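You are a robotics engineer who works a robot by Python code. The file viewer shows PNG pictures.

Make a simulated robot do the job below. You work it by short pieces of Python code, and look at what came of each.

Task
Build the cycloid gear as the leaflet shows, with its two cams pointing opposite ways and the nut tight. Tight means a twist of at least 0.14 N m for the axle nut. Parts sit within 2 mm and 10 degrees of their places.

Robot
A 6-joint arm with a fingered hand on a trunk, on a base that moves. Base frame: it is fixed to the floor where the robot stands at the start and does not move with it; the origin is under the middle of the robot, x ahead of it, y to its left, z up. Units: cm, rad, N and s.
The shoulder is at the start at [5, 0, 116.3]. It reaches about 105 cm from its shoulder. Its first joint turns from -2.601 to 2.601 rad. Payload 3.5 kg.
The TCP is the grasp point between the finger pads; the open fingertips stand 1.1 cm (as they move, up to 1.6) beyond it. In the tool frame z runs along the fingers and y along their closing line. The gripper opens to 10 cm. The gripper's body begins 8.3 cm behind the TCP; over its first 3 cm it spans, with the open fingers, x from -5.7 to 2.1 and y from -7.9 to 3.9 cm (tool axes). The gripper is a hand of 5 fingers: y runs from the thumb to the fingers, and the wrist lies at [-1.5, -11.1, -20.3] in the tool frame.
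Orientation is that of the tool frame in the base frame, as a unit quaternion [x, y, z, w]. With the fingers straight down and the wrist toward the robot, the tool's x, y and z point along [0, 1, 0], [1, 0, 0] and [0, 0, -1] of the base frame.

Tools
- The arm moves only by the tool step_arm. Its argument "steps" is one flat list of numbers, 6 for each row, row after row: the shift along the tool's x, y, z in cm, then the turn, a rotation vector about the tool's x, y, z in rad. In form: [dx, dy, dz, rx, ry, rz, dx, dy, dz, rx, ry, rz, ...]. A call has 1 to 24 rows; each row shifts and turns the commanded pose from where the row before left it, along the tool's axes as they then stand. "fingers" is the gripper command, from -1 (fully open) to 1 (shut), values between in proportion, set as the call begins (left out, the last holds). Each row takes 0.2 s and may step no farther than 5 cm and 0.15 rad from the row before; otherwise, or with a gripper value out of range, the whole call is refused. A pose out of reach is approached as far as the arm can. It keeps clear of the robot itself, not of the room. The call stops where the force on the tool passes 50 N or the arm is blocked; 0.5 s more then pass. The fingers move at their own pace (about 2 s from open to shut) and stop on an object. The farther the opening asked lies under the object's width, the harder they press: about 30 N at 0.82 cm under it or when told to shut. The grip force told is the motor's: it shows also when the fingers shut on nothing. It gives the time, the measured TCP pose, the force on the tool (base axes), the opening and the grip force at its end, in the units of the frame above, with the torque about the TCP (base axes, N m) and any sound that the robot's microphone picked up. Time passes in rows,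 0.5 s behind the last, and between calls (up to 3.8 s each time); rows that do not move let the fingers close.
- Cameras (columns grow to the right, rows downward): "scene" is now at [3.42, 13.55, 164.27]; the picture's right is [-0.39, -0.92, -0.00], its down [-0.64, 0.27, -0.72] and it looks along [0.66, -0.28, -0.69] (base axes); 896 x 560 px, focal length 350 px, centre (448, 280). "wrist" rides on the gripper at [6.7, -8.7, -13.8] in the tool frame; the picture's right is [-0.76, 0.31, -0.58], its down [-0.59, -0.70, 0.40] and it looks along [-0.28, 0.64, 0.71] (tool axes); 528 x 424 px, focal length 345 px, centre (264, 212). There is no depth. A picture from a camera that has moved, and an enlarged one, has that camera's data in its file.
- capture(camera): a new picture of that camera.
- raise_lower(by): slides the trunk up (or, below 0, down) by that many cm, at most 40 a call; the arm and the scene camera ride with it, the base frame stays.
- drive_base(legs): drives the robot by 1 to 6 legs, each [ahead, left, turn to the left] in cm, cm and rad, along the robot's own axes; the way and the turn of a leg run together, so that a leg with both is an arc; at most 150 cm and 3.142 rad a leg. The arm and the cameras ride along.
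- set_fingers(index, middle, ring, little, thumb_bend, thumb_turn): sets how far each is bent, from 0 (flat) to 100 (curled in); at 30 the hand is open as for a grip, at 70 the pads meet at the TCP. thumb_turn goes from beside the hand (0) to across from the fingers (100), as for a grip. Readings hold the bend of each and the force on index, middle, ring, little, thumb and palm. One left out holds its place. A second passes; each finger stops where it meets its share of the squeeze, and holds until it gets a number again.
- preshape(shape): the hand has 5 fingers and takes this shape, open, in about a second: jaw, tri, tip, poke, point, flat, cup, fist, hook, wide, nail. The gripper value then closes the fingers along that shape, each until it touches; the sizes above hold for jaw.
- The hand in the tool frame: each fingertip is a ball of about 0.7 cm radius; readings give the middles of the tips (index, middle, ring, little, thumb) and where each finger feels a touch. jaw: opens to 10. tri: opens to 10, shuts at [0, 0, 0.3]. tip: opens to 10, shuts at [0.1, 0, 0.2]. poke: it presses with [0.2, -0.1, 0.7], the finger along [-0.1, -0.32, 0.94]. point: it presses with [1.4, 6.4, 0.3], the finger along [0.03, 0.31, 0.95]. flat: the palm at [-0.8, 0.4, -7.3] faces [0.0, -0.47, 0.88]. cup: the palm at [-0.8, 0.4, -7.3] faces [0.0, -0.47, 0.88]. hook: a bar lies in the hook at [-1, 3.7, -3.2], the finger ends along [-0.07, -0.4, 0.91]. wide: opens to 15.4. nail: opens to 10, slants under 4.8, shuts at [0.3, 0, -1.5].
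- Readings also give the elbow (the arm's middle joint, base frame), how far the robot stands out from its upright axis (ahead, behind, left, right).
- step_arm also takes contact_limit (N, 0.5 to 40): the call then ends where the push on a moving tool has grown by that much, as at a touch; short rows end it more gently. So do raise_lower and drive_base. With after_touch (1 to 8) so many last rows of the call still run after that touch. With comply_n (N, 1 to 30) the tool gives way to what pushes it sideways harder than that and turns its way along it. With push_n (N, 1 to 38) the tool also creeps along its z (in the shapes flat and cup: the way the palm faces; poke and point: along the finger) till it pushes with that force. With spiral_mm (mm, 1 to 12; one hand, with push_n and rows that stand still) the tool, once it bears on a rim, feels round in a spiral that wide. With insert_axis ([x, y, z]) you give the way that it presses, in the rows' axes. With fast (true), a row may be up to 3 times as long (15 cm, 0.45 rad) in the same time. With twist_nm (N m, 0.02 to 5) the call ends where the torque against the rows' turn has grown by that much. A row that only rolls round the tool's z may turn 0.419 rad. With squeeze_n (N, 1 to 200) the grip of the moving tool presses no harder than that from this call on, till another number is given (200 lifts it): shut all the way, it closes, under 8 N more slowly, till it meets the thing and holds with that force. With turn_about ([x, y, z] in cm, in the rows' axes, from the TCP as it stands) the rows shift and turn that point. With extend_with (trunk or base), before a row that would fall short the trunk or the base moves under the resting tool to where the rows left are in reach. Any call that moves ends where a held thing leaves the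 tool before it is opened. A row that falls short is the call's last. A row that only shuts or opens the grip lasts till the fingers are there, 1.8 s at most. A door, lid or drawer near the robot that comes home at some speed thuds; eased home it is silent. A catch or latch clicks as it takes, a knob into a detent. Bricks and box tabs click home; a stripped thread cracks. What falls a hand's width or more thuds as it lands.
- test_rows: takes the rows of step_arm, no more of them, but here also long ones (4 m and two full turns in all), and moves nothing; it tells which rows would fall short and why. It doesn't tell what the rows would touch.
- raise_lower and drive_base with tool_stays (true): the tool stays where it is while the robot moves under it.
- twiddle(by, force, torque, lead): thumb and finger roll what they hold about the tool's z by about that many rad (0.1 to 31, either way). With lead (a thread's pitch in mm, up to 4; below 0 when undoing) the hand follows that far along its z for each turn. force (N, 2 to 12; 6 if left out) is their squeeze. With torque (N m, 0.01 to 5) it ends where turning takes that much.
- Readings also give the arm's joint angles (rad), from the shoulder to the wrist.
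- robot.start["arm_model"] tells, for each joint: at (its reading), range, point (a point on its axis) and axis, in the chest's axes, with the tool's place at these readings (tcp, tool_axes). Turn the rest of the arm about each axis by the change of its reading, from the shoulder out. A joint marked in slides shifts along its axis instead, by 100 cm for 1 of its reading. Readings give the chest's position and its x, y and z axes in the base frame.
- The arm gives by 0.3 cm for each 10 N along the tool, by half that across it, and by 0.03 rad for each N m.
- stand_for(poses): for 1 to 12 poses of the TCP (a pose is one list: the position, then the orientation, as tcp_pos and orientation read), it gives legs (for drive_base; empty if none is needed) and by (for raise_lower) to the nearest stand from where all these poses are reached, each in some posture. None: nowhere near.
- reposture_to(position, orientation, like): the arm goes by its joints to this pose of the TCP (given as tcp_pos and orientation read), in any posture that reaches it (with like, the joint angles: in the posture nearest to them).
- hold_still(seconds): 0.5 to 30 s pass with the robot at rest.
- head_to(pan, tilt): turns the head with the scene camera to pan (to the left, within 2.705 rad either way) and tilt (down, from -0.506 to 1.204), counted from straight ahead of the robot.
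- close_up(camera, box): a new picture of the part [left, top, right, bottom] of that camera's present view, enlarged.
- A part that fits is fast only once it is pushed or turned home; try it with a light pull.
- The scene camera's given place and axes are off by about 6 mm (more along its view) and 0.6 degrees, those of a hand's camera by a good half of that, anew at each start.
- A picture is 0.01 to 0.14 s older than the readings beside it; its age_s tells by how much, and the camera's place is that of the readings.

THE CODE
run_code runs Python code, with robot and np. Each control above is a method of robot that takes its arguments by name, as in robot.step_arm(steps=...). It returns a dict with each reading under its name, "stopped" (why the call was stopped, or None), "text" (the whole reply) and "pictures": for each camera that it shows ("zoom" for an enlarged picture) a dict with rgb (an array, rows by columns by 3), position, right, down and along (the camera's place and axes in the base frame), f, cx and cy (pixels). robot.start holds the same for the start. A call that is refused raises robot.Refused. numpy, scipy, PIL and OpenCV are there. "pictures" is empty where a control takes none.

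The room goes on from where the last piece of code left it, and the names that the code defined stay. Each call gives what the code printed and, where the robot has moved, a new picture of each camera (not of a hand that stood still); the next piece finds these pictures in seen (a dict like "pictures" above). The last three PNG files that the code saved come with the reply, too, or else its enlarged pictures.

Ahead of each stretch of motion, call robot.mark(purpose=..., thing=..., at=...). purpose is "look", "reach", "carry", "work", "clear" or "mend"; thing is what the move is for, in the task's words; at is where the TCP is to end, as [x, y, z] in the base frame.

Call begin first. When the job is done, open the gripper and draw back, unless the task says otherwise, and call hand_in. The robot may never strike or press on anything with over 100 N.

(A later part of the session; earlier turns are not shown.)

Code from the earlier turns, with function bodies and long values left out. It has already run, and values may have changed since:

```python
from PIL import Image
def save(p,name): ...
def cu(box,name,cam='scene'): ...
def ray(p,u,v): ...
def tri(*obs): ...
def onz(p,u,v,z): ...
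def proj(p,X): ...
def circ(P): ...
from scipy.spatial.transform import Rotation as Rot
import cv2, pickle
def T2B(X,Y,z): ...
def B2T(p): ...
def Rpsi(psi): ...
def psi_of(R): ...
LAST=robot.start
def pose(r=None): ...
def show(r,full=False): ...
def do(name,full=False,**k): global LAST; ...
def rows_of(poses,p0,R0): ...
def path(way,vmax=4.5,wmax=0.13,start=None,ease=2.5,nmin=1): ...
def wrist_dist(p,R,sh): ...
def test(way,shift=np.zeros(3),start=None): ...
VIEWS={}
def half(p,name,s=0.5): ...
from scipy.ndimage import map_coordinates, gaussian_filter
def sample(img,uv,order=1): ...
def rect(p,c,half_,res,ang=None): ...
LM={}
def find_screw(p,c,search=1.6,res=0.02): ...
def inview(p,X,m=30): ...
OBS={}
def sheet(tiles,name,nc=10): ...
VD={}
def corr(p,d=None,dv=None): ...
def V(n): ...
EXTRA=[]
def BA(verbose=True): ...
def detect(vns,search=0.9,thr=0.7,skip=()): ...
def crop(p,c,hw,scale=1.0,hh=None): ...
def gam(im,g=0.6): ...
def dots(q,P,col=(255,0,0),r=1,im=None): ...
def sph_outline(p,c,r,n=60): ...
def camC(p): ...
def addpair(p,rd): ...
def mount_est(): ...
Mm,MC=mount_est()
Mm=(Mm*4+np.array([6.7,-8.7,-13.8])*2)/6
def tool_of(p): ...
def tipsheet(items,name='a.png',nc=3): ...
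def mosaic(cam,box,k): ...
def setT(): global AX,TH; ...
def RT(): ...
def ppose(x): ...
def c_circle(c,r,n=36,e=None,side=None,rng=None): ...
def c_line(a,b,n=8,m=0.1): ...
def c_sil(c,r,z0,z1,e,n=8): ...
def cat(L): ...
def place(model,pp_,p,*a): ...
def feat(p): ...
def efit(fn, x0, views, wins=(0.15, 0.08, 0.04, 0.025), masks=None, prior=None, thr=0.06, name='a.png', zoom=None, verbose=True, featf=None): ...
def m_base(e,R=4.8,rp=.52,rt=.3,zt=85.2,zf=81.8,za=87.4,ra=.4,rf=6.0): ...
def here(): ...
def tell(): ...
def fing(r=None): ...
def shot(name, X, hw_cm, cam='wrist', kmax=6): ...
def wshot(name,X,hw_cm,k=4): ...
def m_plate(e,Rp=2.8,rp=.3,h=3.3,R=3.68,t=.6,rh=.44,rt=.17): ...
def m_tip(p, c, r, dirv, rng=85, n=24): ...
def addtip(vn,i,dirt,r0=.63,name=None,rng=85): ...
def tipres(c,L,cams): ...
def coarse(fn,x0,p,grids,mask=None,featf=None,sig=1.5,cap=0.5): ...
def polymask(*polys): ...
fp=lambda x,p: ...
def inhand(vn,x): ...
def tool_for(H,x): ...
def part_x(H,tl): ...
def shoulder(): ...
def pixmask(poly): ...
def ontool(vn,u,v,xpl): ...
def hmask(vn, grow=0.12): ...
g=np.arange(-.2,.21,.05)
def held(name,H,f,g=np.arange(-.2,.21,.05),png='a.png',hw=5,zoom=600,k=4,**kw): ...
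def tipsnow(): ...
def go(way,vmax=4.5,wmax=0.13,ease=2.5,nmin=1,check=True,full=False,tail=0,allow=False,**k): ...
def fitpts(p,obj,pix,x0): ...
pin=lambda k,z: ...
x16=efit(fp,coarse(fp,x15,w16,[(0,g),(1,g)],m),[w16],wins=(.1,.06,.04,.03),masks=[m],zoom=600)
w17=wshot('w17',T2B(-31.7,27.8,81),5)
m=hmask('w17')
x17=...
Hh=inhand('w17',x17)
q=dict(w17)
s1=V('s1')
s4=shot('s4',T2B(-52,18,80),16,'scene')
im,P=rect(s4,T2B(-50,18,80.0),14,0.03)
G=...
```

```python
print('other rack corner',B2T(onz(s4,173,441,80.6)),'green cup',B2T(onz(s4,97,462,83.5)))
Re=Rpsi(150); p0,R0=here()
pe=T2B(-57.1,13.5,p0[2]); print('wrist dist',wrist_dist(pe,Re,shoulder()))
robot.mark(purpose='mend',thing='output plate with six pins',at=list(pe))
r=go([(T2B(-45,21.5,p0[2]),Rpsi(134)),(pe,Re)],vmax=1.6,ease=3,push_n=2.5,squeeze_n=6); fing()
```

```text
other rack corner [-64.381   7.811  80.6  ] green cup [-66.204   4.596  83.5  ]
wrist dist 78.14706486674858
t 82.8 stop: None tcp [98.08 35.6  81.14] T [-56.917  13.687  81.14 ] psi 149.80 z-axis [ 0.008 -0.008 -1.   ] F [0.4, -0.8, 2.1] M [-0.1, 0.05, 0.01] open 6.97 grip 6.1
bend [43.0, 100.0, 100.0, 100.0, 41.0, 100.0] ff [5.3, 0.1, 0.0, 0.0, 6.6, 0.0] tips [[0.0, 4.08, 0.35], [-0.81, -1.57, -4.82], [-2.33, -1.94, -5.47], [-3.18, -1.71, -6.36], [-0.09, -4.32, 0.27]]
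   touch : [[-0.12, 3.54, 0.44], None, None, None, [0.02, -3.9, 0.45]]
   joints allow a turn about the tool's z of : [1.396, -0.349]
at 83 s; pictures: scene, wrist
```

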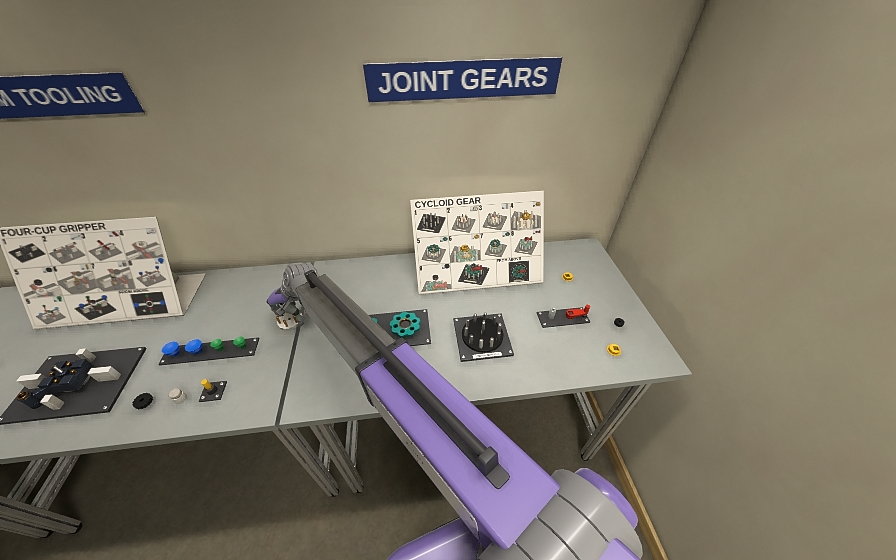

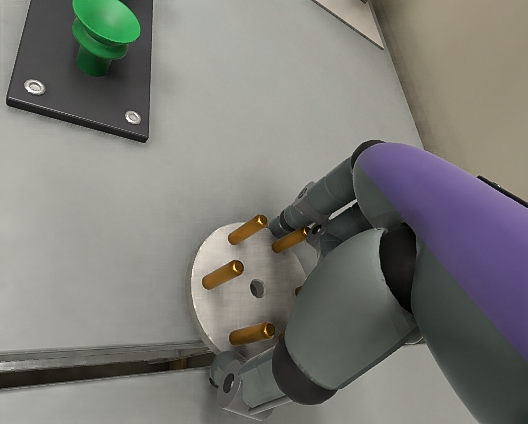

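```python
tell(); w19=wshot('w19',T2B(-56,12.5,81),6.5); m=hmask('w19')
H17=inhand('w17',x17); x0=part_x(H17,tool_of(VIEWS['w19']))[:4]
x19=efit(fp,coarse(fp,x0,w19,[(0,np.arange(-.5,.51,.07)),(1,np.arange(-.5,.51,.07)),(3,np.arange(-4,4.1,2))],m),[w19],wins=(.1,.06,.04,.03),masks=[m],zoom=600); Hh=inhand('w19',x19); print(Hh[0])
im,P=rect(w19,T2B(-54,11,x19[2]),4,0.01); im=gam(im)
for X in np.arange(-58,-50,.5):
    u=int((X+54+4)/.01); cv2.line(im,(u,780),(u,800),(255,0,0),1); cv2.putText(im,str(X),(u-18,775),0,.35,(255,0,0))
Image.fromarray(im).save('b.png')
tp,R=tool_of(VIEWS['w19'])
for q_ in [(0.43,-4.56,1.1),(-.4,-4.65,1.05),(-0.09,-4.32,.27)]: print(B2T(tp+R@q_))
s5=shot('s5',T2B(-54,11,81),5,'scene'); save(s5,'c.png')
```

```text
tool T [-57.012  13.639  81.198] psi 149.93 z-axis(T) deg [0.316 0.291]
  pts 226 matched 133 inliers 115 rms mm 0.091
  x [-56.889  13.677  80.092  26.413] 
  sd [0.007 0.012 0.02  0.094]
[-0.087 -0.085  1.107]
[-53.275  10.987  80.105]
[-52.781  11.66   80.161]
[-53.227  11.554  80.939]
at 83 s; pictures: a.png, b.png, c.png
```

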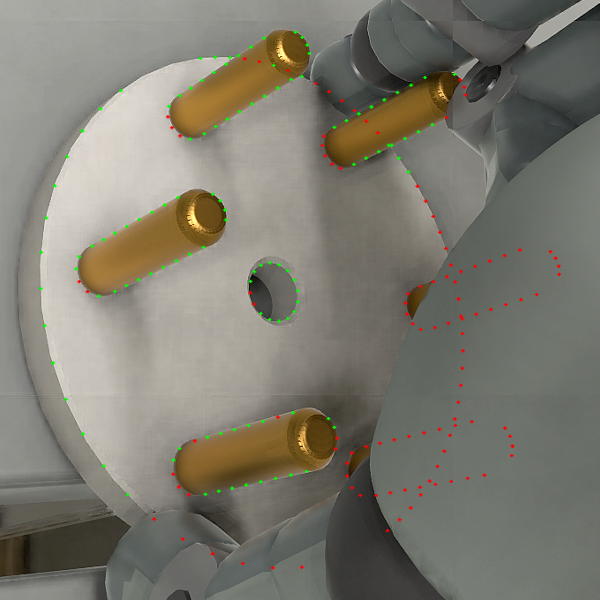

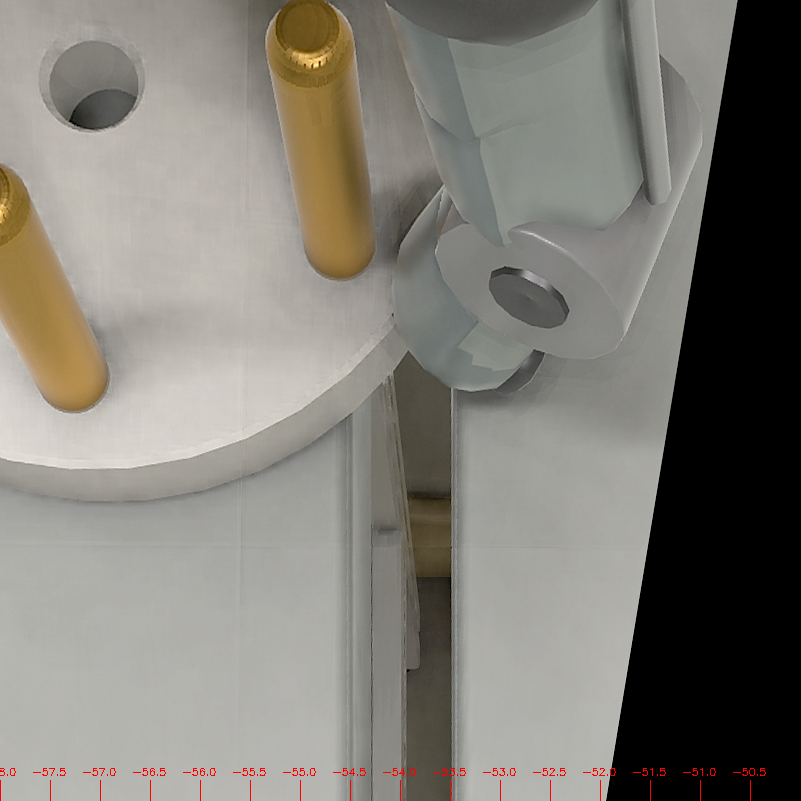

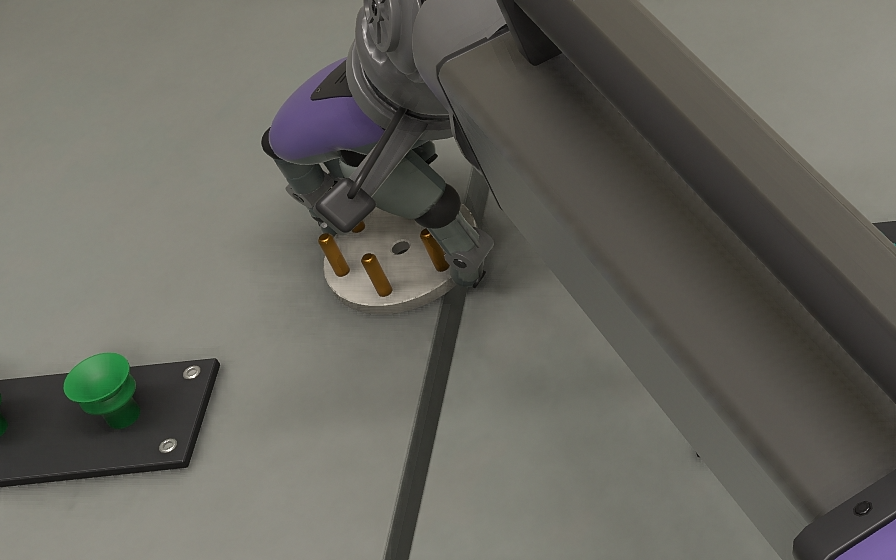

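```python
p0,R0=here()
r=go([(p0+RT()@[-1.0,0,0],R0)],vmax=.3,ease=1,push_n=1.5,squeeze_n=3); fing(); tell()
r=do('step_arm',steps=[0]*6*8,push_n=6); fing(); tell()
w20=wshot('w20',T2B(-57,12.5,81),6.5); m=hmask('w20')
x0=part_x(Hh,tool_of(VIEWS['w20']))[:4]; x0[2]=80.05
x20=efit(fp,coarse(fp,x0,w20,[(0,np.arange(-.5,.51,.07)),(1,np.arange(-.5,.51,.07)),(3,np.arange(-4,4.1,2))],m),[w20],wins=(.1,.06,.04,.03),masks=[m],zoom=600); Hh=inhand('w20',x20); print(Hh[0])
im,P=rect(w20,T2B(-54,11,x19[2]),4,0.01); Image.fromarray(gam(im)).save('b.png')
```

```text
t 84.1 stop: None tcp [98.29 36.75 81.14] T [-58.083  13.598  81.14 ] psi 149.80 z-axis [ 0.008 -0.006 -1.   ] F [-0.3, 0.2, 0.7] M [0.02, 0.03, 0.03] open 6.16 grip 3.1
bend [42.0, 97.0, 99.0, 100.0, 41.0, 100.0] ff [2.1, 0.0, 0.0, 0.0, 2.6, 0.0] tips [[0.04, 4.31, 0.27], [-0.81, -1.4, -4.17], [-2.24, -1.97, -4.95], [-3.25, -1.66, -5.65], [0.03, -4.2, 0.33]]
   touch : [[-0.04, 3.7, 0.28], None, None, None, [0.07, -3.54, 0.37]]
   joints allow a turn about the tool's z of : [1.396, -0.349]
tool T [-58.23   13.688  81.163] psi 149.89 z-axis(T) deg [0.114 0.352]
t 86.0 stop: None tcp [98.41 36.54 80.94] T [-57.91   13.767  80.94 ] psi 149.90 z-axis [ 0.007 -0.003 -1.   ] F [-1.2, 0.1, 5.7] M [-0.05, 0.05, -0.03] open 7.12 grip 3.2
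bend [42.0, 97.0, 99.0, 100.0, 41.0, 100.0] ff [3.1, 0.3, 0.0, 0.0, 5.2, 0.0] tips [[0.0, 4.14, 0.34], [-0.81, -1.4, -4.17], [-2.24, -1.97, -4.95], [-3.25, -1.66, -5.65], [0.03, -4.2, 0.33]]
   mean force : [-0.55, -0.17, 4.45]
   touch : [[-0.02, 3.66, 0.26], [-0.62, 2.84, -2.46], None, None, [0.0, -3.83, 0.58]]
   joints allow a turn about the tool's z of : [1.396, -0.349]
tool T [-58.103  13.612  80.925] psi 149.94 z-axis(T) deg [0.11  0.416]
  pts 226 matched 131 inliers 119 rms mm 0.094
  x [-58.099  13.645  80.009  25.292] 
  sd [0.007 0.012 0.019 0.098]
[-0.024  0.011  0.916]
at 86 s; pictures: scene, wrist, a.png, b.png
```

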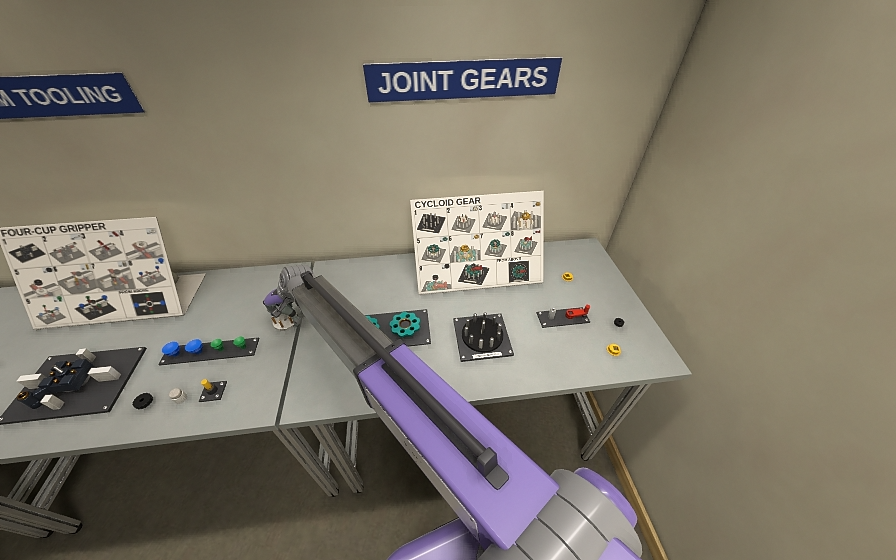

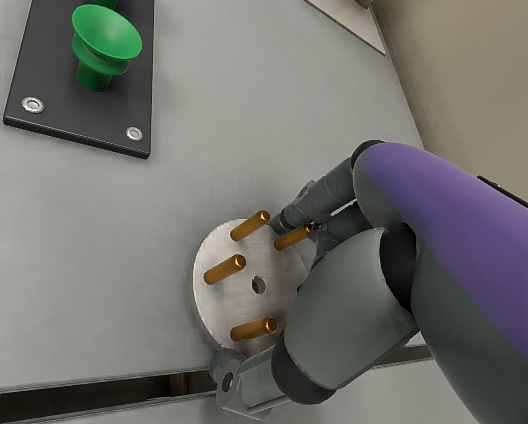

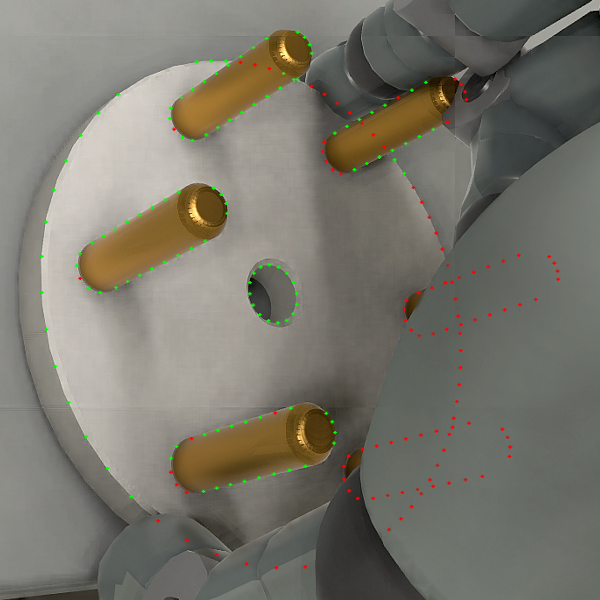

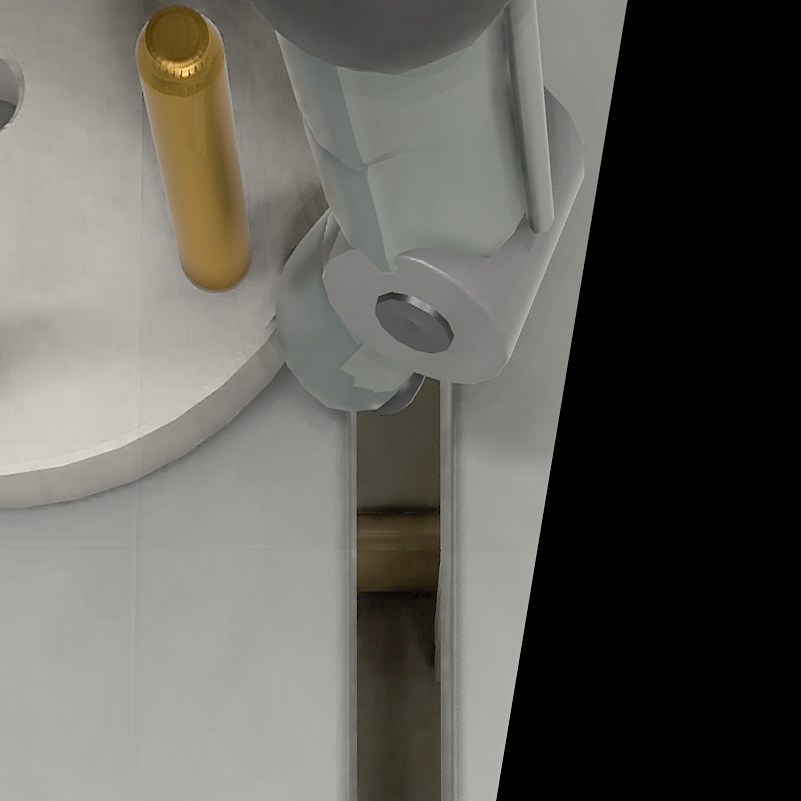

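```python
p0,R0=here()
r=go([(p0+RT()@[0.2,0,0],R0)],vmax=.1,ease=1,push_n=8,tail=5); fing(); tell()
r=do('step_arm',steps=[0]*6*3,push_n=6,squeeze_n=16); fing(); tell()
w21=wshot('w21',T2B(-57,12.5,81),6.5); m=hmask('w21')
x0=part_x(Hh,tool_of(VIEWS['w21']))[:4]; x0[2]=80.0
x21=efit(fp,coarse(fp,np.r_[x0,0,0],w21,[(0,g),(1,g),(3,np.arange(-4,4.1,2))],m),[w21],wins=(.1,.06,.04,.03),masks=[m],zoom=600); H21=inhand('w21',x21); print(H21[0])
```

```text
t 88.0 stop: None tcp [98.33 36.6  81.  ] T [-57.948  13.675  81.   ] psi 149.90 z-axis [ 0.007 -0.003 -1.   ] F [1.5, 2.4, 7.1] M [-0.01, 0.06, -0.01] open 7.19 grip 3.5
bend [41.0, 97.0, 99.0, 100.0, 42.0, 100.0] ff [4.7, 0.6, 0.0, 0.0, 5.8, 0.0] tips [[0.0, 4.28, 0.31], [-0.81, -1.4, -4.17], [-2.24, -1.97, -4.95], [-3.25, -1.66, -5.65], [0.04, -4.13, 0.28]]
   mean force : [0.07, 1.99, 7.72]
   touch : [[-0.01, 3.81, 0.19], [-0.5, 2.98, -2.5], None, None, [0.05, -3.76, 0.59]]
   joints allow a turn about the tool's z of : [1.396, -0.349]
tool T [-58.024  13.584  80.994] psi 149.83 z-axis(T) deg [0.091 0.455]
t 89.1 stop: None tcp [98.35 36.56 81.01] T [-57.915  13.704  81.01 ] psi 149.90 z-axis [ 0.007 -0.005 -1.   ] F [-0.4, 0.6, 5.8] M [-0.08, 0.02, -0.01] open 7.2 grip 16.4
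bend [43.0, 100.0, 100.0, 100.0, 42.0, 100.0] ff [13.8, 0.0, 0.0, 0.1, 16.7, 0.0] tips [[-0.04, 4.08, 0.29], [-0.72, -1.54, -4.88], [-2.25, -1.88, -5.5], [-3.21, -1.83, -6.13], [0.04, -4.13, 0.28]]
   mean force : [-0.65, 0.57, 6.66]
   touch : [[0.04, 3.71, 0.23], None, None, None, [0.08, -3.6, 0.34]]
   joints allow a turn about the tool's z of : [1.396, -0.349]
tool T [-57.982  13.599  81.011] psi 149.84 z-axis(T) deg [0.128 0.398]
  pts 226 matched 133 inliers 123 rms mm 0.091
  x [-58.035  13.575  80.12   23.637  -0.112   0.124] 
  sd [0.01  0.013 0.022 0.104 0.191 0.166]
[0.053 0.032 0.891]
at 89 s; pictures: scene, wrist, a.png
```

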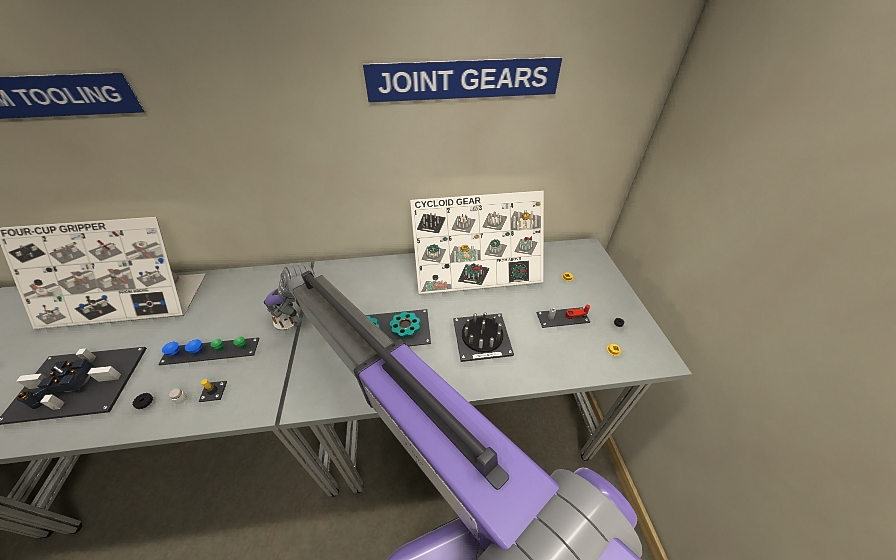

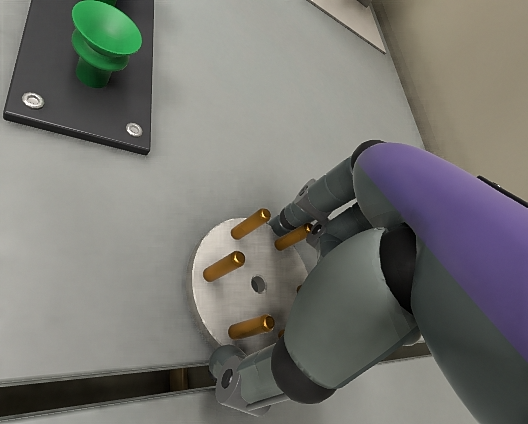

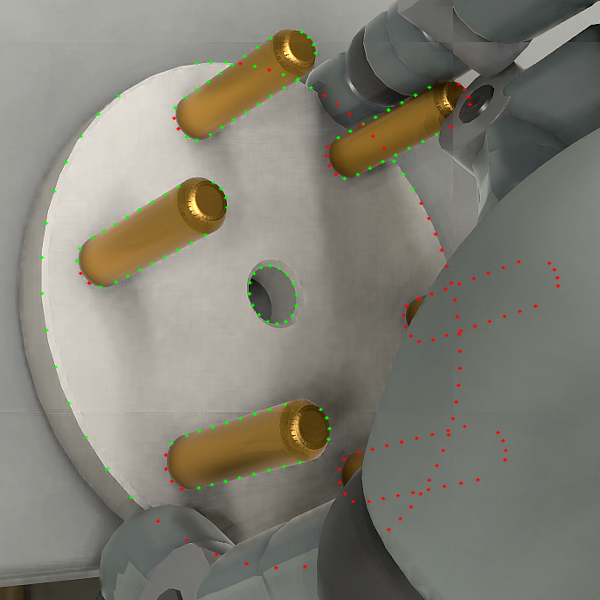

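```python
robot.mark(purpose='carry',thing='output plate with six pins',at=list(T2B(0,0,84.5)))
r=do('step_arm',steps=[0,0,-0.3,0,0,0,0,0,-0.4,0,0,0]); fing()
x22,H22=held('w22',H21,fp,png=None)
r=do('hold_still',seconds=3); fing()
x23,H23=held('w23',H22,fp)
```

```text
t 90.0 stop: None tcp [98.33 36.45 81.31] T [-57.803  13.713  81.31 ] psi 149.90 z-axis [ 0.007 -0.003 -1.   ] F [0.1, 0.0, -1.6] M [0.0, 0.0, 0.02] open 7.13 grip 15.8
bend [43.0, 100.0, 100.0, 100.0, 42.0, 100.0] ff [13.7, 0.1, 0.0, 0.0, 13.8, 0.0] tips [[-0.04, 4.08, 0.29], [-0.72, -1.54, -4.88], [-2.35, -1.88, -5.52], [-3.21, -1.83, -6.13], [0.04, -4.13, 0.28]]
   touch : [[-0.06, 3.67, 0.21], None, None, None, [0.11, -3.69, 0.3]]
   joints allow a turn about the tool's z of : [1.396, -0.349]
  pts 226 matched 128 inliers 117 rms mm 0.086
  x [-57.932  13.679  80.338  23.933  -0.628   0.273] 
  sd [0.01  0.013 0.021 0.104 0.184 0.175]
in hand [0.048 0.025 0.944] turn vs before deg [ 0.089  0.581 -0.342]
t 93.0 stop: None tcp [98.33 36.46 81.31] T [-57.813  13.71   81.31 ] psi 149.90 z-axis [ 0.007 -0.003 -1.   ] F [0.3, -0.3, 0.1] M [0.01, -0.01, 0.03] open 7.13 grip 15.7
bend [43.0, 100.0, 100.0, 100.0, 42.0, 100.0] ff [13.8, 0.0, 0.0, 0.1, 13.7, 0.0] tips [[-0.04, 4.08, 0.29], [-0.72, -1.54, -4.88], [-2.35, -1.88, -5.52], [-3.21, -1.83, -6.13], [0.04, -4.13, 0.28]]
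   mean force : [-0.05, -0.09, -0.77]
   touch : [[-0.01, 3.69, 0.16], None, None, None, [0.08, -3.55, 0.24]]
  pts 226 matched 129 inliers 119 rms mm 0.082
  x [-57.941  13.668  80.336  23.95   -0.696   0.243] 
  sd [0.009 0.013 0.02  0.095 0.179 0.155]
in hand [0.05  0.023 0.949] turn vs before deg [ 0.074  0.05  -0.018]
at 93 s; pictures: scene, wrist, a.png
```

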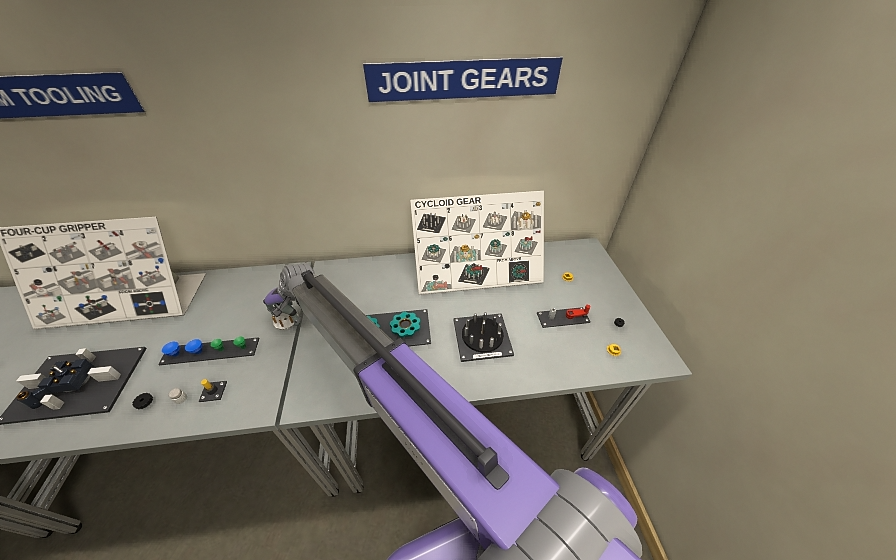

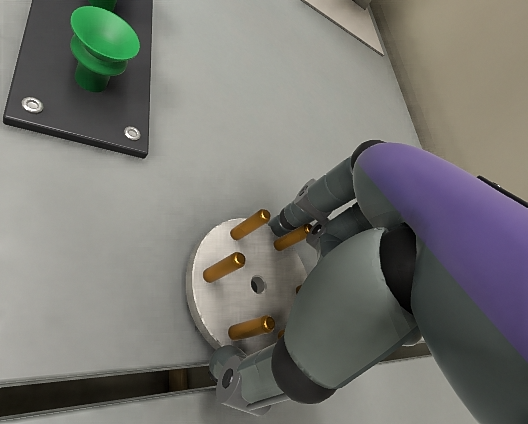

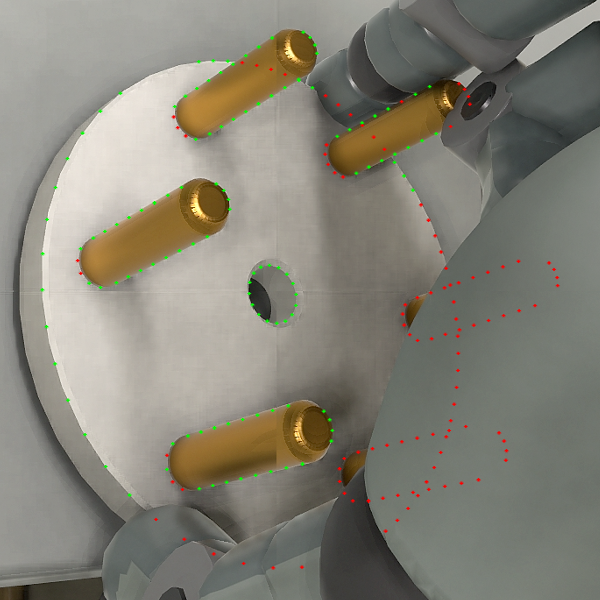

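```python
H=H23; tgt=tool_for(H,[0,0,88.2,0]); p0,R0=here()
way=[(p0+[0,0,1.8],R0),(T2B(-46,13.5,87),Rpsi(144)),(T2B(-22,9,89.3),Rpsi(133)),(tgt[0]+[0,0,0.3]+RT()@[-5,2.2,0],Rpsi(126.5)),tgt]
r=go(way,vmax=3.6,ease=4); fing()
```

```text
t 98.1 stop: None tcp [ 70.45 -16.24  89.11] T [ 0.241  0.133 89.11 ] psi 125.91 z-axis [ 0.01  -0.014 -1.   ] F [1.3, -0.3, -0.4] M [0.03, -0.01, 0.02] open 7.11 grip 15.8
bend [43.0, 100.0, 100.0, 100.0, 42.0, 100.0] ff [13.4, 0.0, 0.1, 0.0, 13.6, 0.1] tips [[-0.04, 4.08, 0.29], [-0.72, -1.54, -4.88], [-2.35, -1.88, -5.52], [-3.21, -1.83, -6.13], [0.01, -4.05, 0.28]]
   touch : [[-0.02, 3.68, 0.3], None, None, None, [0.08, -3.53, 0.26]]
   joints allow a turn about the tool's z of : [0.0, -1.745]
at 98 s; pictures: scene, wrist
```

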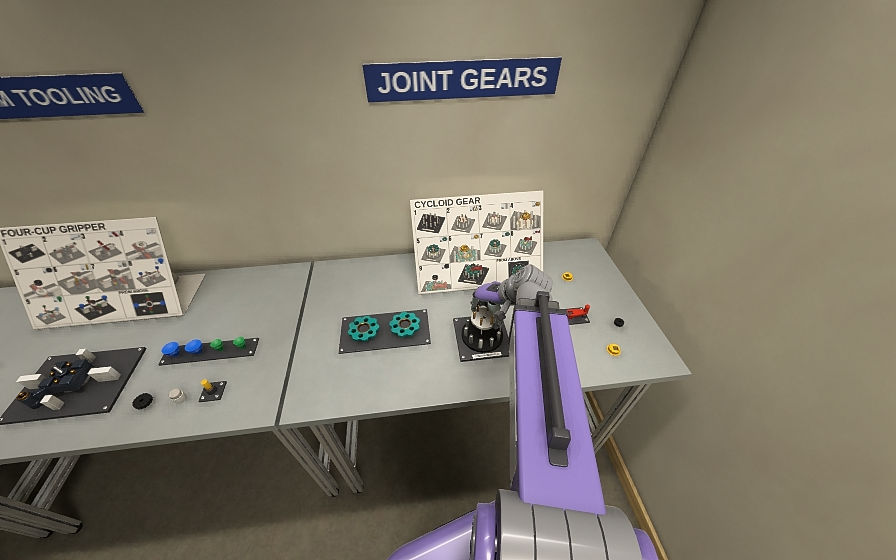

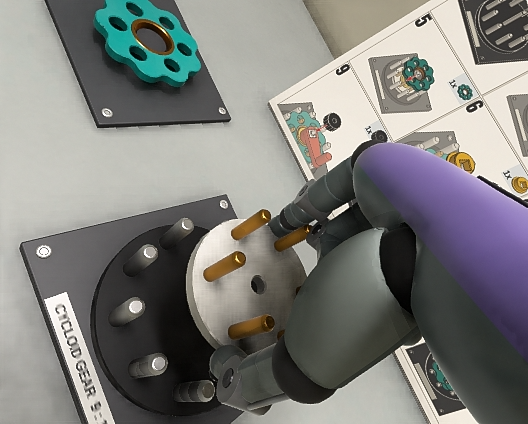

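```python
VIEWS['w24']=mosaic('wrist',[0,0,396,424],4); addpair(VIEWS['w24'],LAST)
VIEWS['s6']=mosaic('scene',[300,270,600,370],6)
tl=detect(['w24','s6'],skip=[('w24','bBR'),('w24','bFR')]); print([k for k in OBS if k[0] in('w24','s6')]); BA(); setT(); print(VD['w24'][:3],np.degrees(VD['w24'][3:]))
w24=V('w24'); m=hmask('w24'); x0=part_x(H,tool_of(corr(VIEWS['w24'],np.zeros(6),VD['w24'])))
x24=efit(fp,coarse(fp,x0,w24,[(0,g),(1,g)],m),[w24],wins=(.08,.06,.04,.03),masks=[m],zoom=600); H24=inhand('w24',x24); print(H24[0]); tell()
sheet(tl,'b.png'); q=crop(V('s6'),proj(V('s6'),T2B(0,0,86)),220,2); save(q,'c.png')
```

```text
mosaic mismatch 2.0 0.0
[('w24', 'bBL'), ('w24', 'bFL'), ('w24', 'dBR'), ('w24', 'dFR'), ('s6', 'bBL'), ('s6', 'bFL'), ('s6', 'dBL'), ('s6', 'dBR'), ('s6', 'dFR'), ('s6', 'dFL'), ('s6', 'cFR')]
cost 22.89877208590079 208
wrist [-0.076 -0.24  -0.472] [ 0.043 -0.102  0.028] +- [0.05  0.045 0.204] [0.101 0.112 0.071]
scene [0.428 0.074 0.658] [-0.452 -0.553 -0.273] +- [0.169 0.181 0.212] [0.094 0.082 0.057]
base ctr [ 70.112 -15.859  81.253] side 13.210067410316224 ang -104.75015920071249 z d,c 80.88308511193908 80.88934025784019 sd [0.155 0.055 0.152]
[0.022 0.005 0.019] [-0.016  0.02   0.009]
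  pts 226 matched 128 inliers 115 rms mm 0.098
  x [ 0.137  0.163 88.367 -0.622 -0.72   0.061] 
  sd [0.008 0.017 0.023 0.134 0.138 0.223]
[ 0.137 -0.175  0.748]
tool T [ 0.118  0.348 89.117] psi 126.15 z-axis(T) deg [0.614 0.539]
at 98 s; pictures: a.png, b.png, c.png
```

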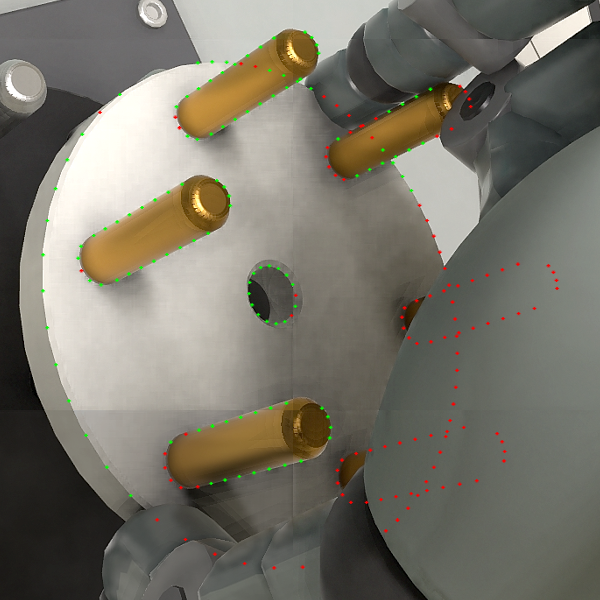

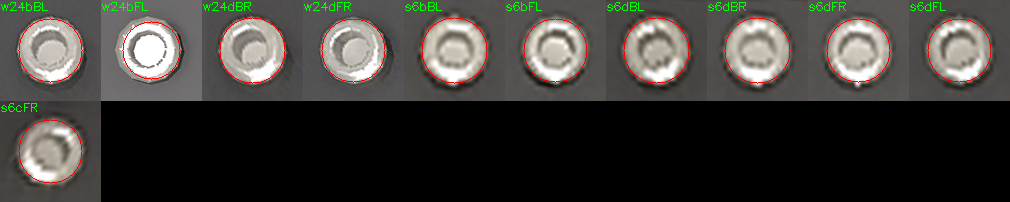

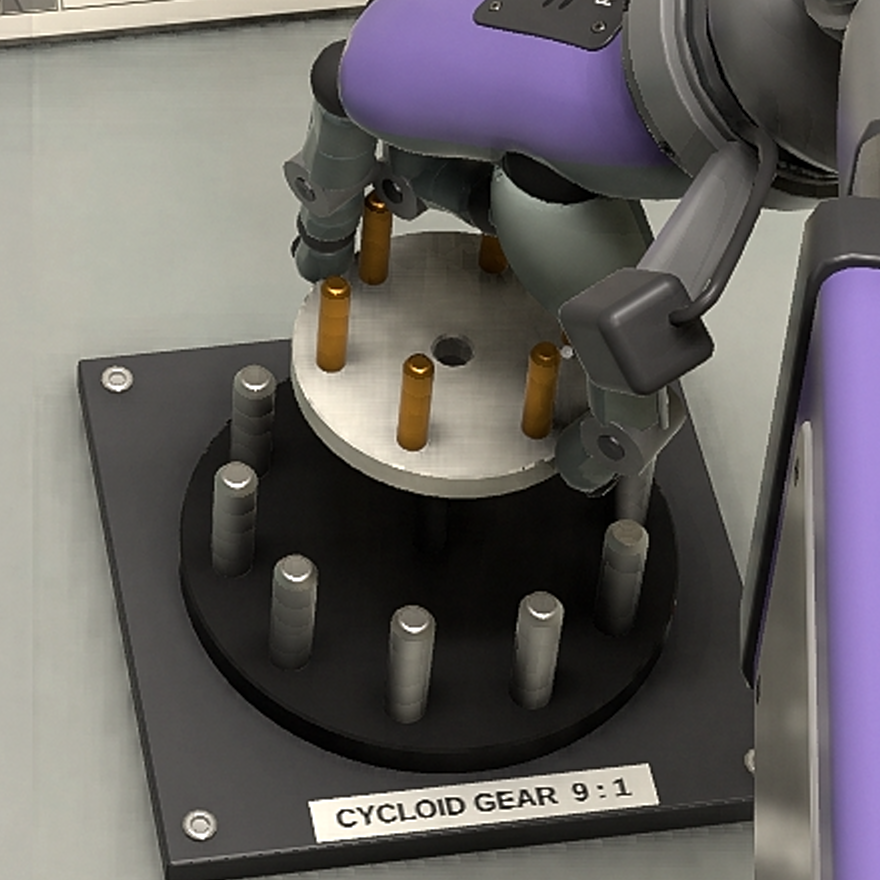

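```python
for k in [k for k in OBS if k[0]=='s6']: del OBS[k]
VIEWS['s6']=mosaic('scene',[330,270,586,370],7); detect(['s6'])
pc=camC(w24).T@(ppose(x24)[0]-w24['position'])
def midres(c,L,cams,pc=pc):
    d=c['wrist']; C=MC@Rot.from_rotvec(d[3:]).as_matrix(); o=Mm+MC@d[:3]; q=o+C@pc
    return [(q[1]-0.06)/0.03]
EXTRA.append(midres); BA(); setT()
w24=V('w24'); m=hmask('w24'); x0=part_x(H,tool_of(corr(VIEWS['w24'],np.zeros(6),VD['w24'])))
x24=efit(fp,coarse(fp,x0,w24,[(0,g),(1,g)],m),[w24],wins=(.08,.06,.04,.03),masks=[m],name=None); H24=inhand('w24',x24); print(H24[0])
def m_base(e,R=4.8,rp=.5,rt=.3,zt=85.2,zf=81.9,za=87.45,ra=.4,ks=range(10),axle=True,low=0.3):
    L=[]
    for k in ks:
        c=R*np.array([np.cos(k*np.pi/5),np.sin(k*np.pi/5)])
        L+=[c_circle([*c,zt],rt,12),c_sil(c,rp,zf+low,zt-.5,e,6)]+([c_circle([*c,zf],rp,5,e,'near',60)] if low<.5 else [])
    if axle: L+=[c_circle([0,0,za],.185,12),c_sil(np.zeros(2),ra,zf+.3,za-1.2,e,12),c_circle([0,0,zf],ra,7,e,'near',60)]
    return cat(L)
xb=efit(lambda x,p:place(m_base,ppose([x[0],x[1],0,x[2]]),p,4.8,.5,x[3],x[4],x[5],87.45,.4,range(5,10),False),[0,0,0,.3,85.2,81.9],[w24],wins=(.1,.06,.04,.03),thr=.04,masks=[m],zoom=700)
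s6=V('s6'); xs=efit(lambda x,p:fp(np.r_[x[:2],x24[2],x[2],x24[4:]],p),x24[[0,1,3]],[s6],wins=(.12,.08,.06),name='b.png',zoom=600,masks=[lambda p,P,uv:B2T(P)[:,0]<1.5]); tell()
```

```text
cost 23.537637105920737 207
wrist [-0.048 -0.232 -0.137] [ 0.072 -0.12   0.042] +- [0.048 0.046 0.054] [0.104 0.113 0.072]
scene [0.396 0.077 1.006] [-0.444 -0.554 -0.273] +- [0.169 0.185 0.117] [0.095 0.085 0.059]
base ctr [ 70.352 -15.923  81.035] side 13.210709833531817 ang -104.75290775575492 z d,c 80.66930541320347 80.67223173109683 sd [0.057 0.044 0.075]
  pts 226 matched 129 inliers 118 rms mm 0.101
  x [ 0.135  0.164 88.146 -0.621 -0.723  0.075] 
  sd [0.008 0.017 0.023 0.129 0.144 0.217]
[0.026 0.046 0.97 ]
  pts 145 matched 140 inliers 122 rms mm 0.090
  x [-0.02  -0.011  0.012  0.319 85.226 81.995] 
  sd [0.004 0.008 0.058 0.005 0.02  0.025]
  pts 226 matched 141 inliers 124 rms mm 0.148
  x [ 0.125  0.136 -0.621] 
  sd [0.005 0.008 0.133]
tool T [ 0.117  0.1   89.117] psi 126.16 z-axis(T) deg [0.614 0.539]
at 98 s; pictures: a.png, b.png
```

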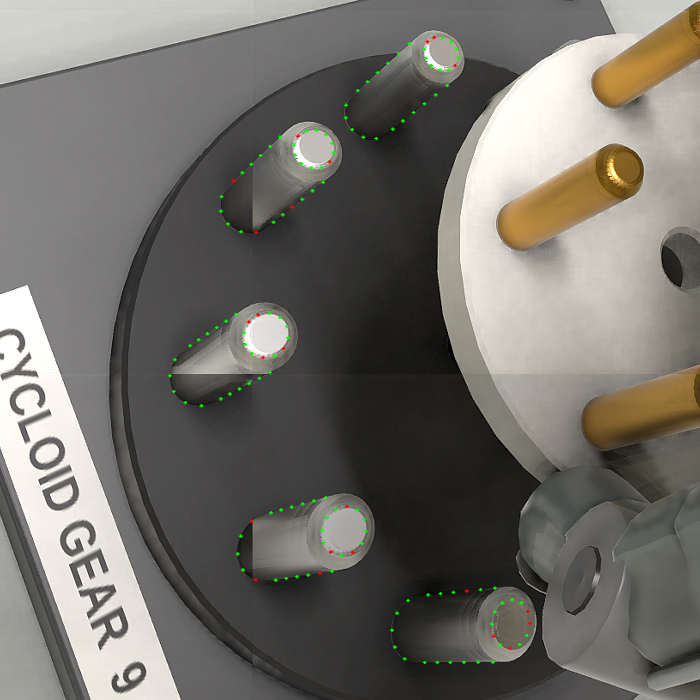

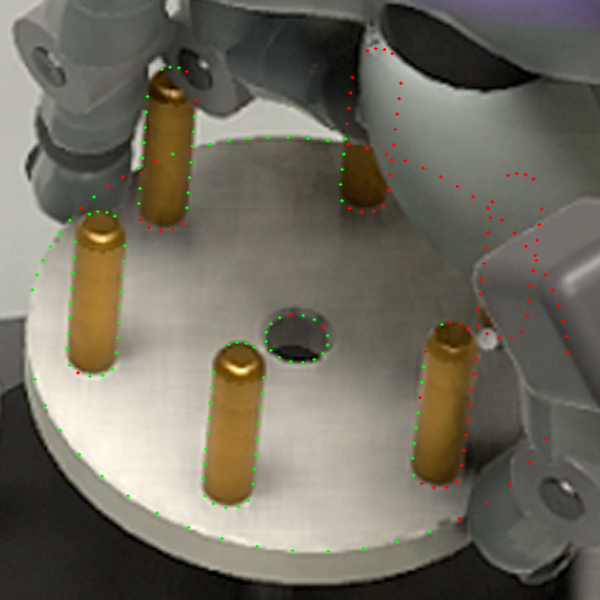

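```python
H=H24
def where(H):
    x=part_x(H,here()); print('part',x); return x
r=go([tool_for(H,[0,0,87.65,0])],vmax=.3,ease=1); x=where(H)
r=go([tool_for(H,[0,0,87.4,0]),tool_for(H,[0,0,86.3,0])],vmax=.25,ease=1,contact_limit=3,allow=True); fing(); x=where(H)
```

```text
t 99.0 stop: None tcp [ 70.3  -16.13  88.59] T [ 0.213  0.003 88.59 ] psi 126.62 z-axis [ 0.021 -0.022 -1.   ] F [-0.1, 0.4, -0.1] M [0.01, -0.01, 0.0] open 7.11 grip 15.9
part [-0.057  0.061 87.6   -0.008  0.196  0.018]
t 100.6 stop: None tcp [ 70.2  -15.99  87.25] T [ 0.103 -0.13  87.25 ] psi 126.68 z-axis [ 0.021 -0.019 -1.   ] F [0.4, -0.2, -0.9] M [0.03, -0.02, 0.02] open 7.11 grip 16.0
bend [43.0, 100.0, 100.0, 100.0, 42.0, 100.0] ff [13.4, 0.0, 0.0, 0.0, 13.6, 0.1] tips [[-0.04, 4.08, 0.29], [-0.72, -1.54, -4.88], [-2.35, -1.88, -5.52], [-3.21, -1.83, -6.13], [0.01, -4.05, 0.28]]
   touch : [[0.06, 3.7, 0.29], None, None, None, [0.1, -3.58, 0.3]]
   joints allow a turn about the tool's z of : [0.0, -1.92]
part [ 0.121  0.018 86.3   -0.047  0.191 -0.038]
at 101 s; pictures: scene, wrist
```

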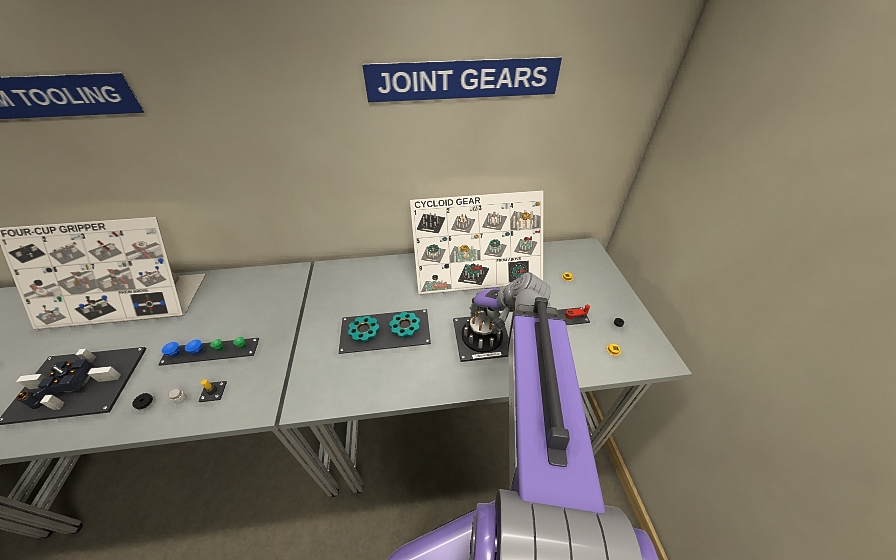

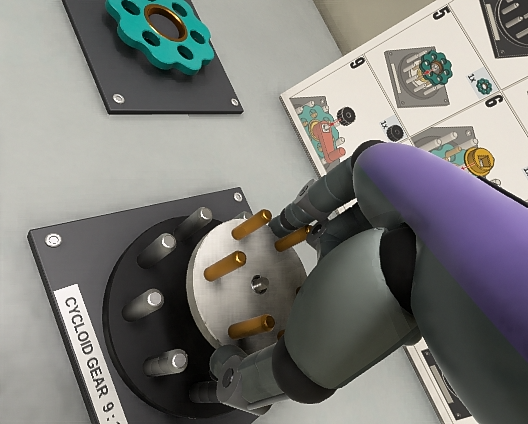

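```python
r=go([tool_for(H,[0.04,0,85,0]),tool_for(H,[0.04,0,81.7,0])],vmax=.45,ease=2,contact_limit=3,allow=True); fing(); x=where(H)
```

```text
t 103.1 stop: stopped in row 10: the force on the tool changed by as much as was asked; the commanded pose now lies on the row's line, as far along as the tool got tcp [ 70.31 -16.04  83.95] T [ 0.124 -0.011 83.95 ] psi 126.68 z-axis [ 0.021 -0.019 -1.   ] F [0.3, -0.8, -0.2] M [0.04, 0.03, 0.03] open 6.2 grip 15.6
bend [43.0, 100.0, 100.0, 100.0, 42.0, 100.0] ff [13.4, 1.1, 0.0, 0.0, 13.8, 0.0] tips [[-0.04, 4.08, 0.29], [-0.72, -1.54, -4.88], [-2.35, -1.88, -5.52], [-3.21, -1.83, -6.13], [0.0, -4.07, 0.26]]
   touch : [[-0.01, 3.65, 0.36], [-0.39, 0.19, -3.46], None, None, [0.16, -3.62, 0.28]]
   joints allow a turn about the tool's z of : [0.175, -2.269]
   stopped in row 10 : the force on the tool changed by as much as was asked; the commanded pose now lies on the row's line, as far along as the tool got
part [-0.006  0.032 83.117 -0.061  0.13  -0.004]
at 103 s; pictures: scene, wrist
```

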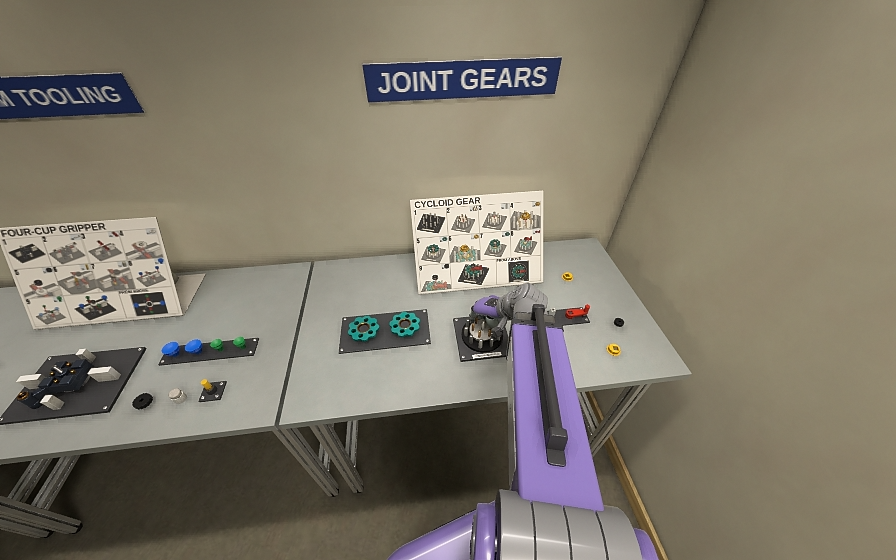

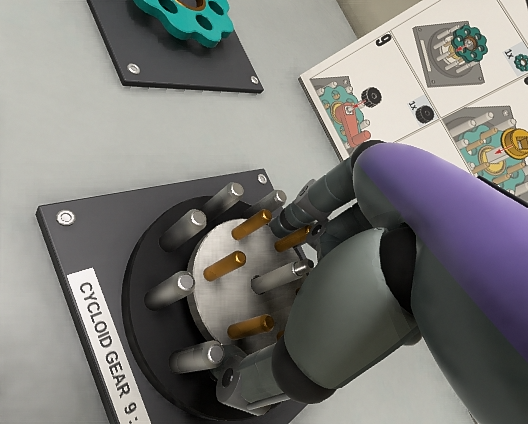

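```python
r=go([tool_for(H,[0.0,0,81.8,0])],vmax=.2,ease=1,contact_limit=4,allow=True); fing(); x=where(H)
```

```text
t 104.1 stop: stopped in row 2: the force on the tool changed by as much as was asked; the commanded pose now lies on the row's line, as far along as the tool got tcp [ 70.3  -16.04  83.94] T [ 0.126 -0.02  83.94 ] psi 126.62 z-axis [ 0.024 -0.018 -1.   ] F [1.8, -1.6, 0.5] M [0.04, 0.08, -0.02] open 6.2 grip 15.8
bend [43.0, 100.0, 100.0, 100.0, 42.0, 100.0] ff [13.5, 2.0, 0.1, 0.0, 13.5, 0.1] tips [[-0.04, 4.08, 0.29], [-0.72, -1.54, -4.88], [-2.35, -1.88, -5.52], [-3.21, -1.83, -6.13], [-0.07, -3.92, 0.28]]
   touch : [[-0.04, 3.65, 0.33], [-0.47, 0.24, -3.53], None, None, [0.1, -3.5, 0.32]]
   joints allow a turn about the tool's z of : [0.175, -2.269]
   stopped in row 2 : the force on the tool changed by as much as was asked; the commanded pose now lies on the row's line, as far along as the tool got
part [ 0.002  0.035 83.11  -0.111  0.093  0.031]
at 104 s; pictures: scene, wrist
```

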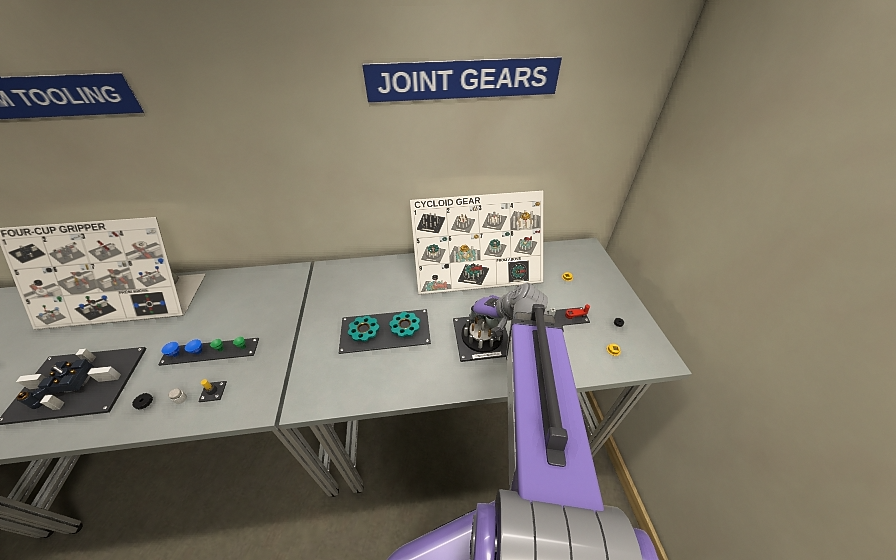

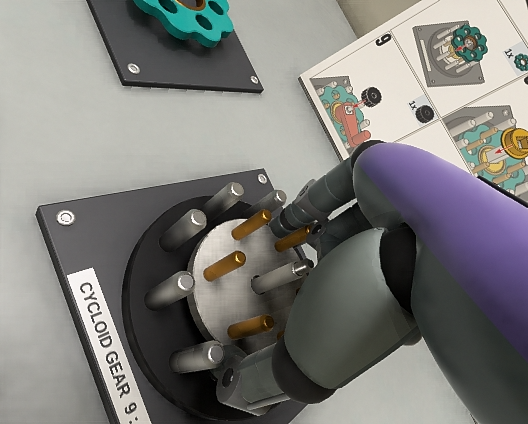

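```python
p0,R0=here(); robot.mark(purpose='clear',thing='output plate with six pins',at=list(p0+[0,0,6]))
r=go([(p0+[0,0,0.3],R0)],vmax=.15,ease=1,fingers=-0.8,tail=2); fing()
r=go([(p0+[0,0,6],Rpsi(126))],vmax=1.2,ease=2,contact_limit=8); fing()
```

```text
t 106.7 stop: None tcp [ 70.28 -16.04  84.21] T [ 0.131 -0.04  84.21 ] psi 126.62 z-axis [ 0.024 -0.018 -1.   ] F [0.4, -1.0, -0.1] M [0.03, 0.01, 0.03] open 9.55 grip 0.2
bend [36.0, 89.0, 93.0, 96.0, 34.0, 98.0] ff [0.0, 1.7, 0.0, 0.0, 0.0, 0.0] tips [[0.14, 5.1, 0.14], [-0.85, -1.01, -2.93], [-2.38, -1.6, -4.07], [-3.31, -1.53, -4.93], [-0.05, -5.33, 0.27]]
   mean force : [0.39, -2.31, 1.68]
   touch : [None, [-0.37, 0.04, -2.59], None, None, None]
   joints allow a turn about the tool's z of : [0.175, -2.269]
t 109.5 stop: None tcp [ 70.17 -16.25  89.96] T [ 0.362 -0.093 89.96 ] psi 126.10 z-axis [ 0.  0. -1.] F [0.0, 0.9, -0.3] M [-0.02, -0.03, 0.01] open 9.55 grip 0.1
bend [36.0, 91.0, 93.0, 96.0, 34.0, 98.0] ff [0.1, 0.0, 0.0, 0.0, 0.0, 0.0] tips [[0.14, 5.1, 0.14], [-0.97, -1.26, -3.17], [-2.38, -1.6, -4.07], [-3.31, -1.53, -4.93], [-0.05, -5.33, 0.27]]
   joints allow a turn about the tool's z of : [0.0, -1.745]
at 110 s; pictures: scene, wrist
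```

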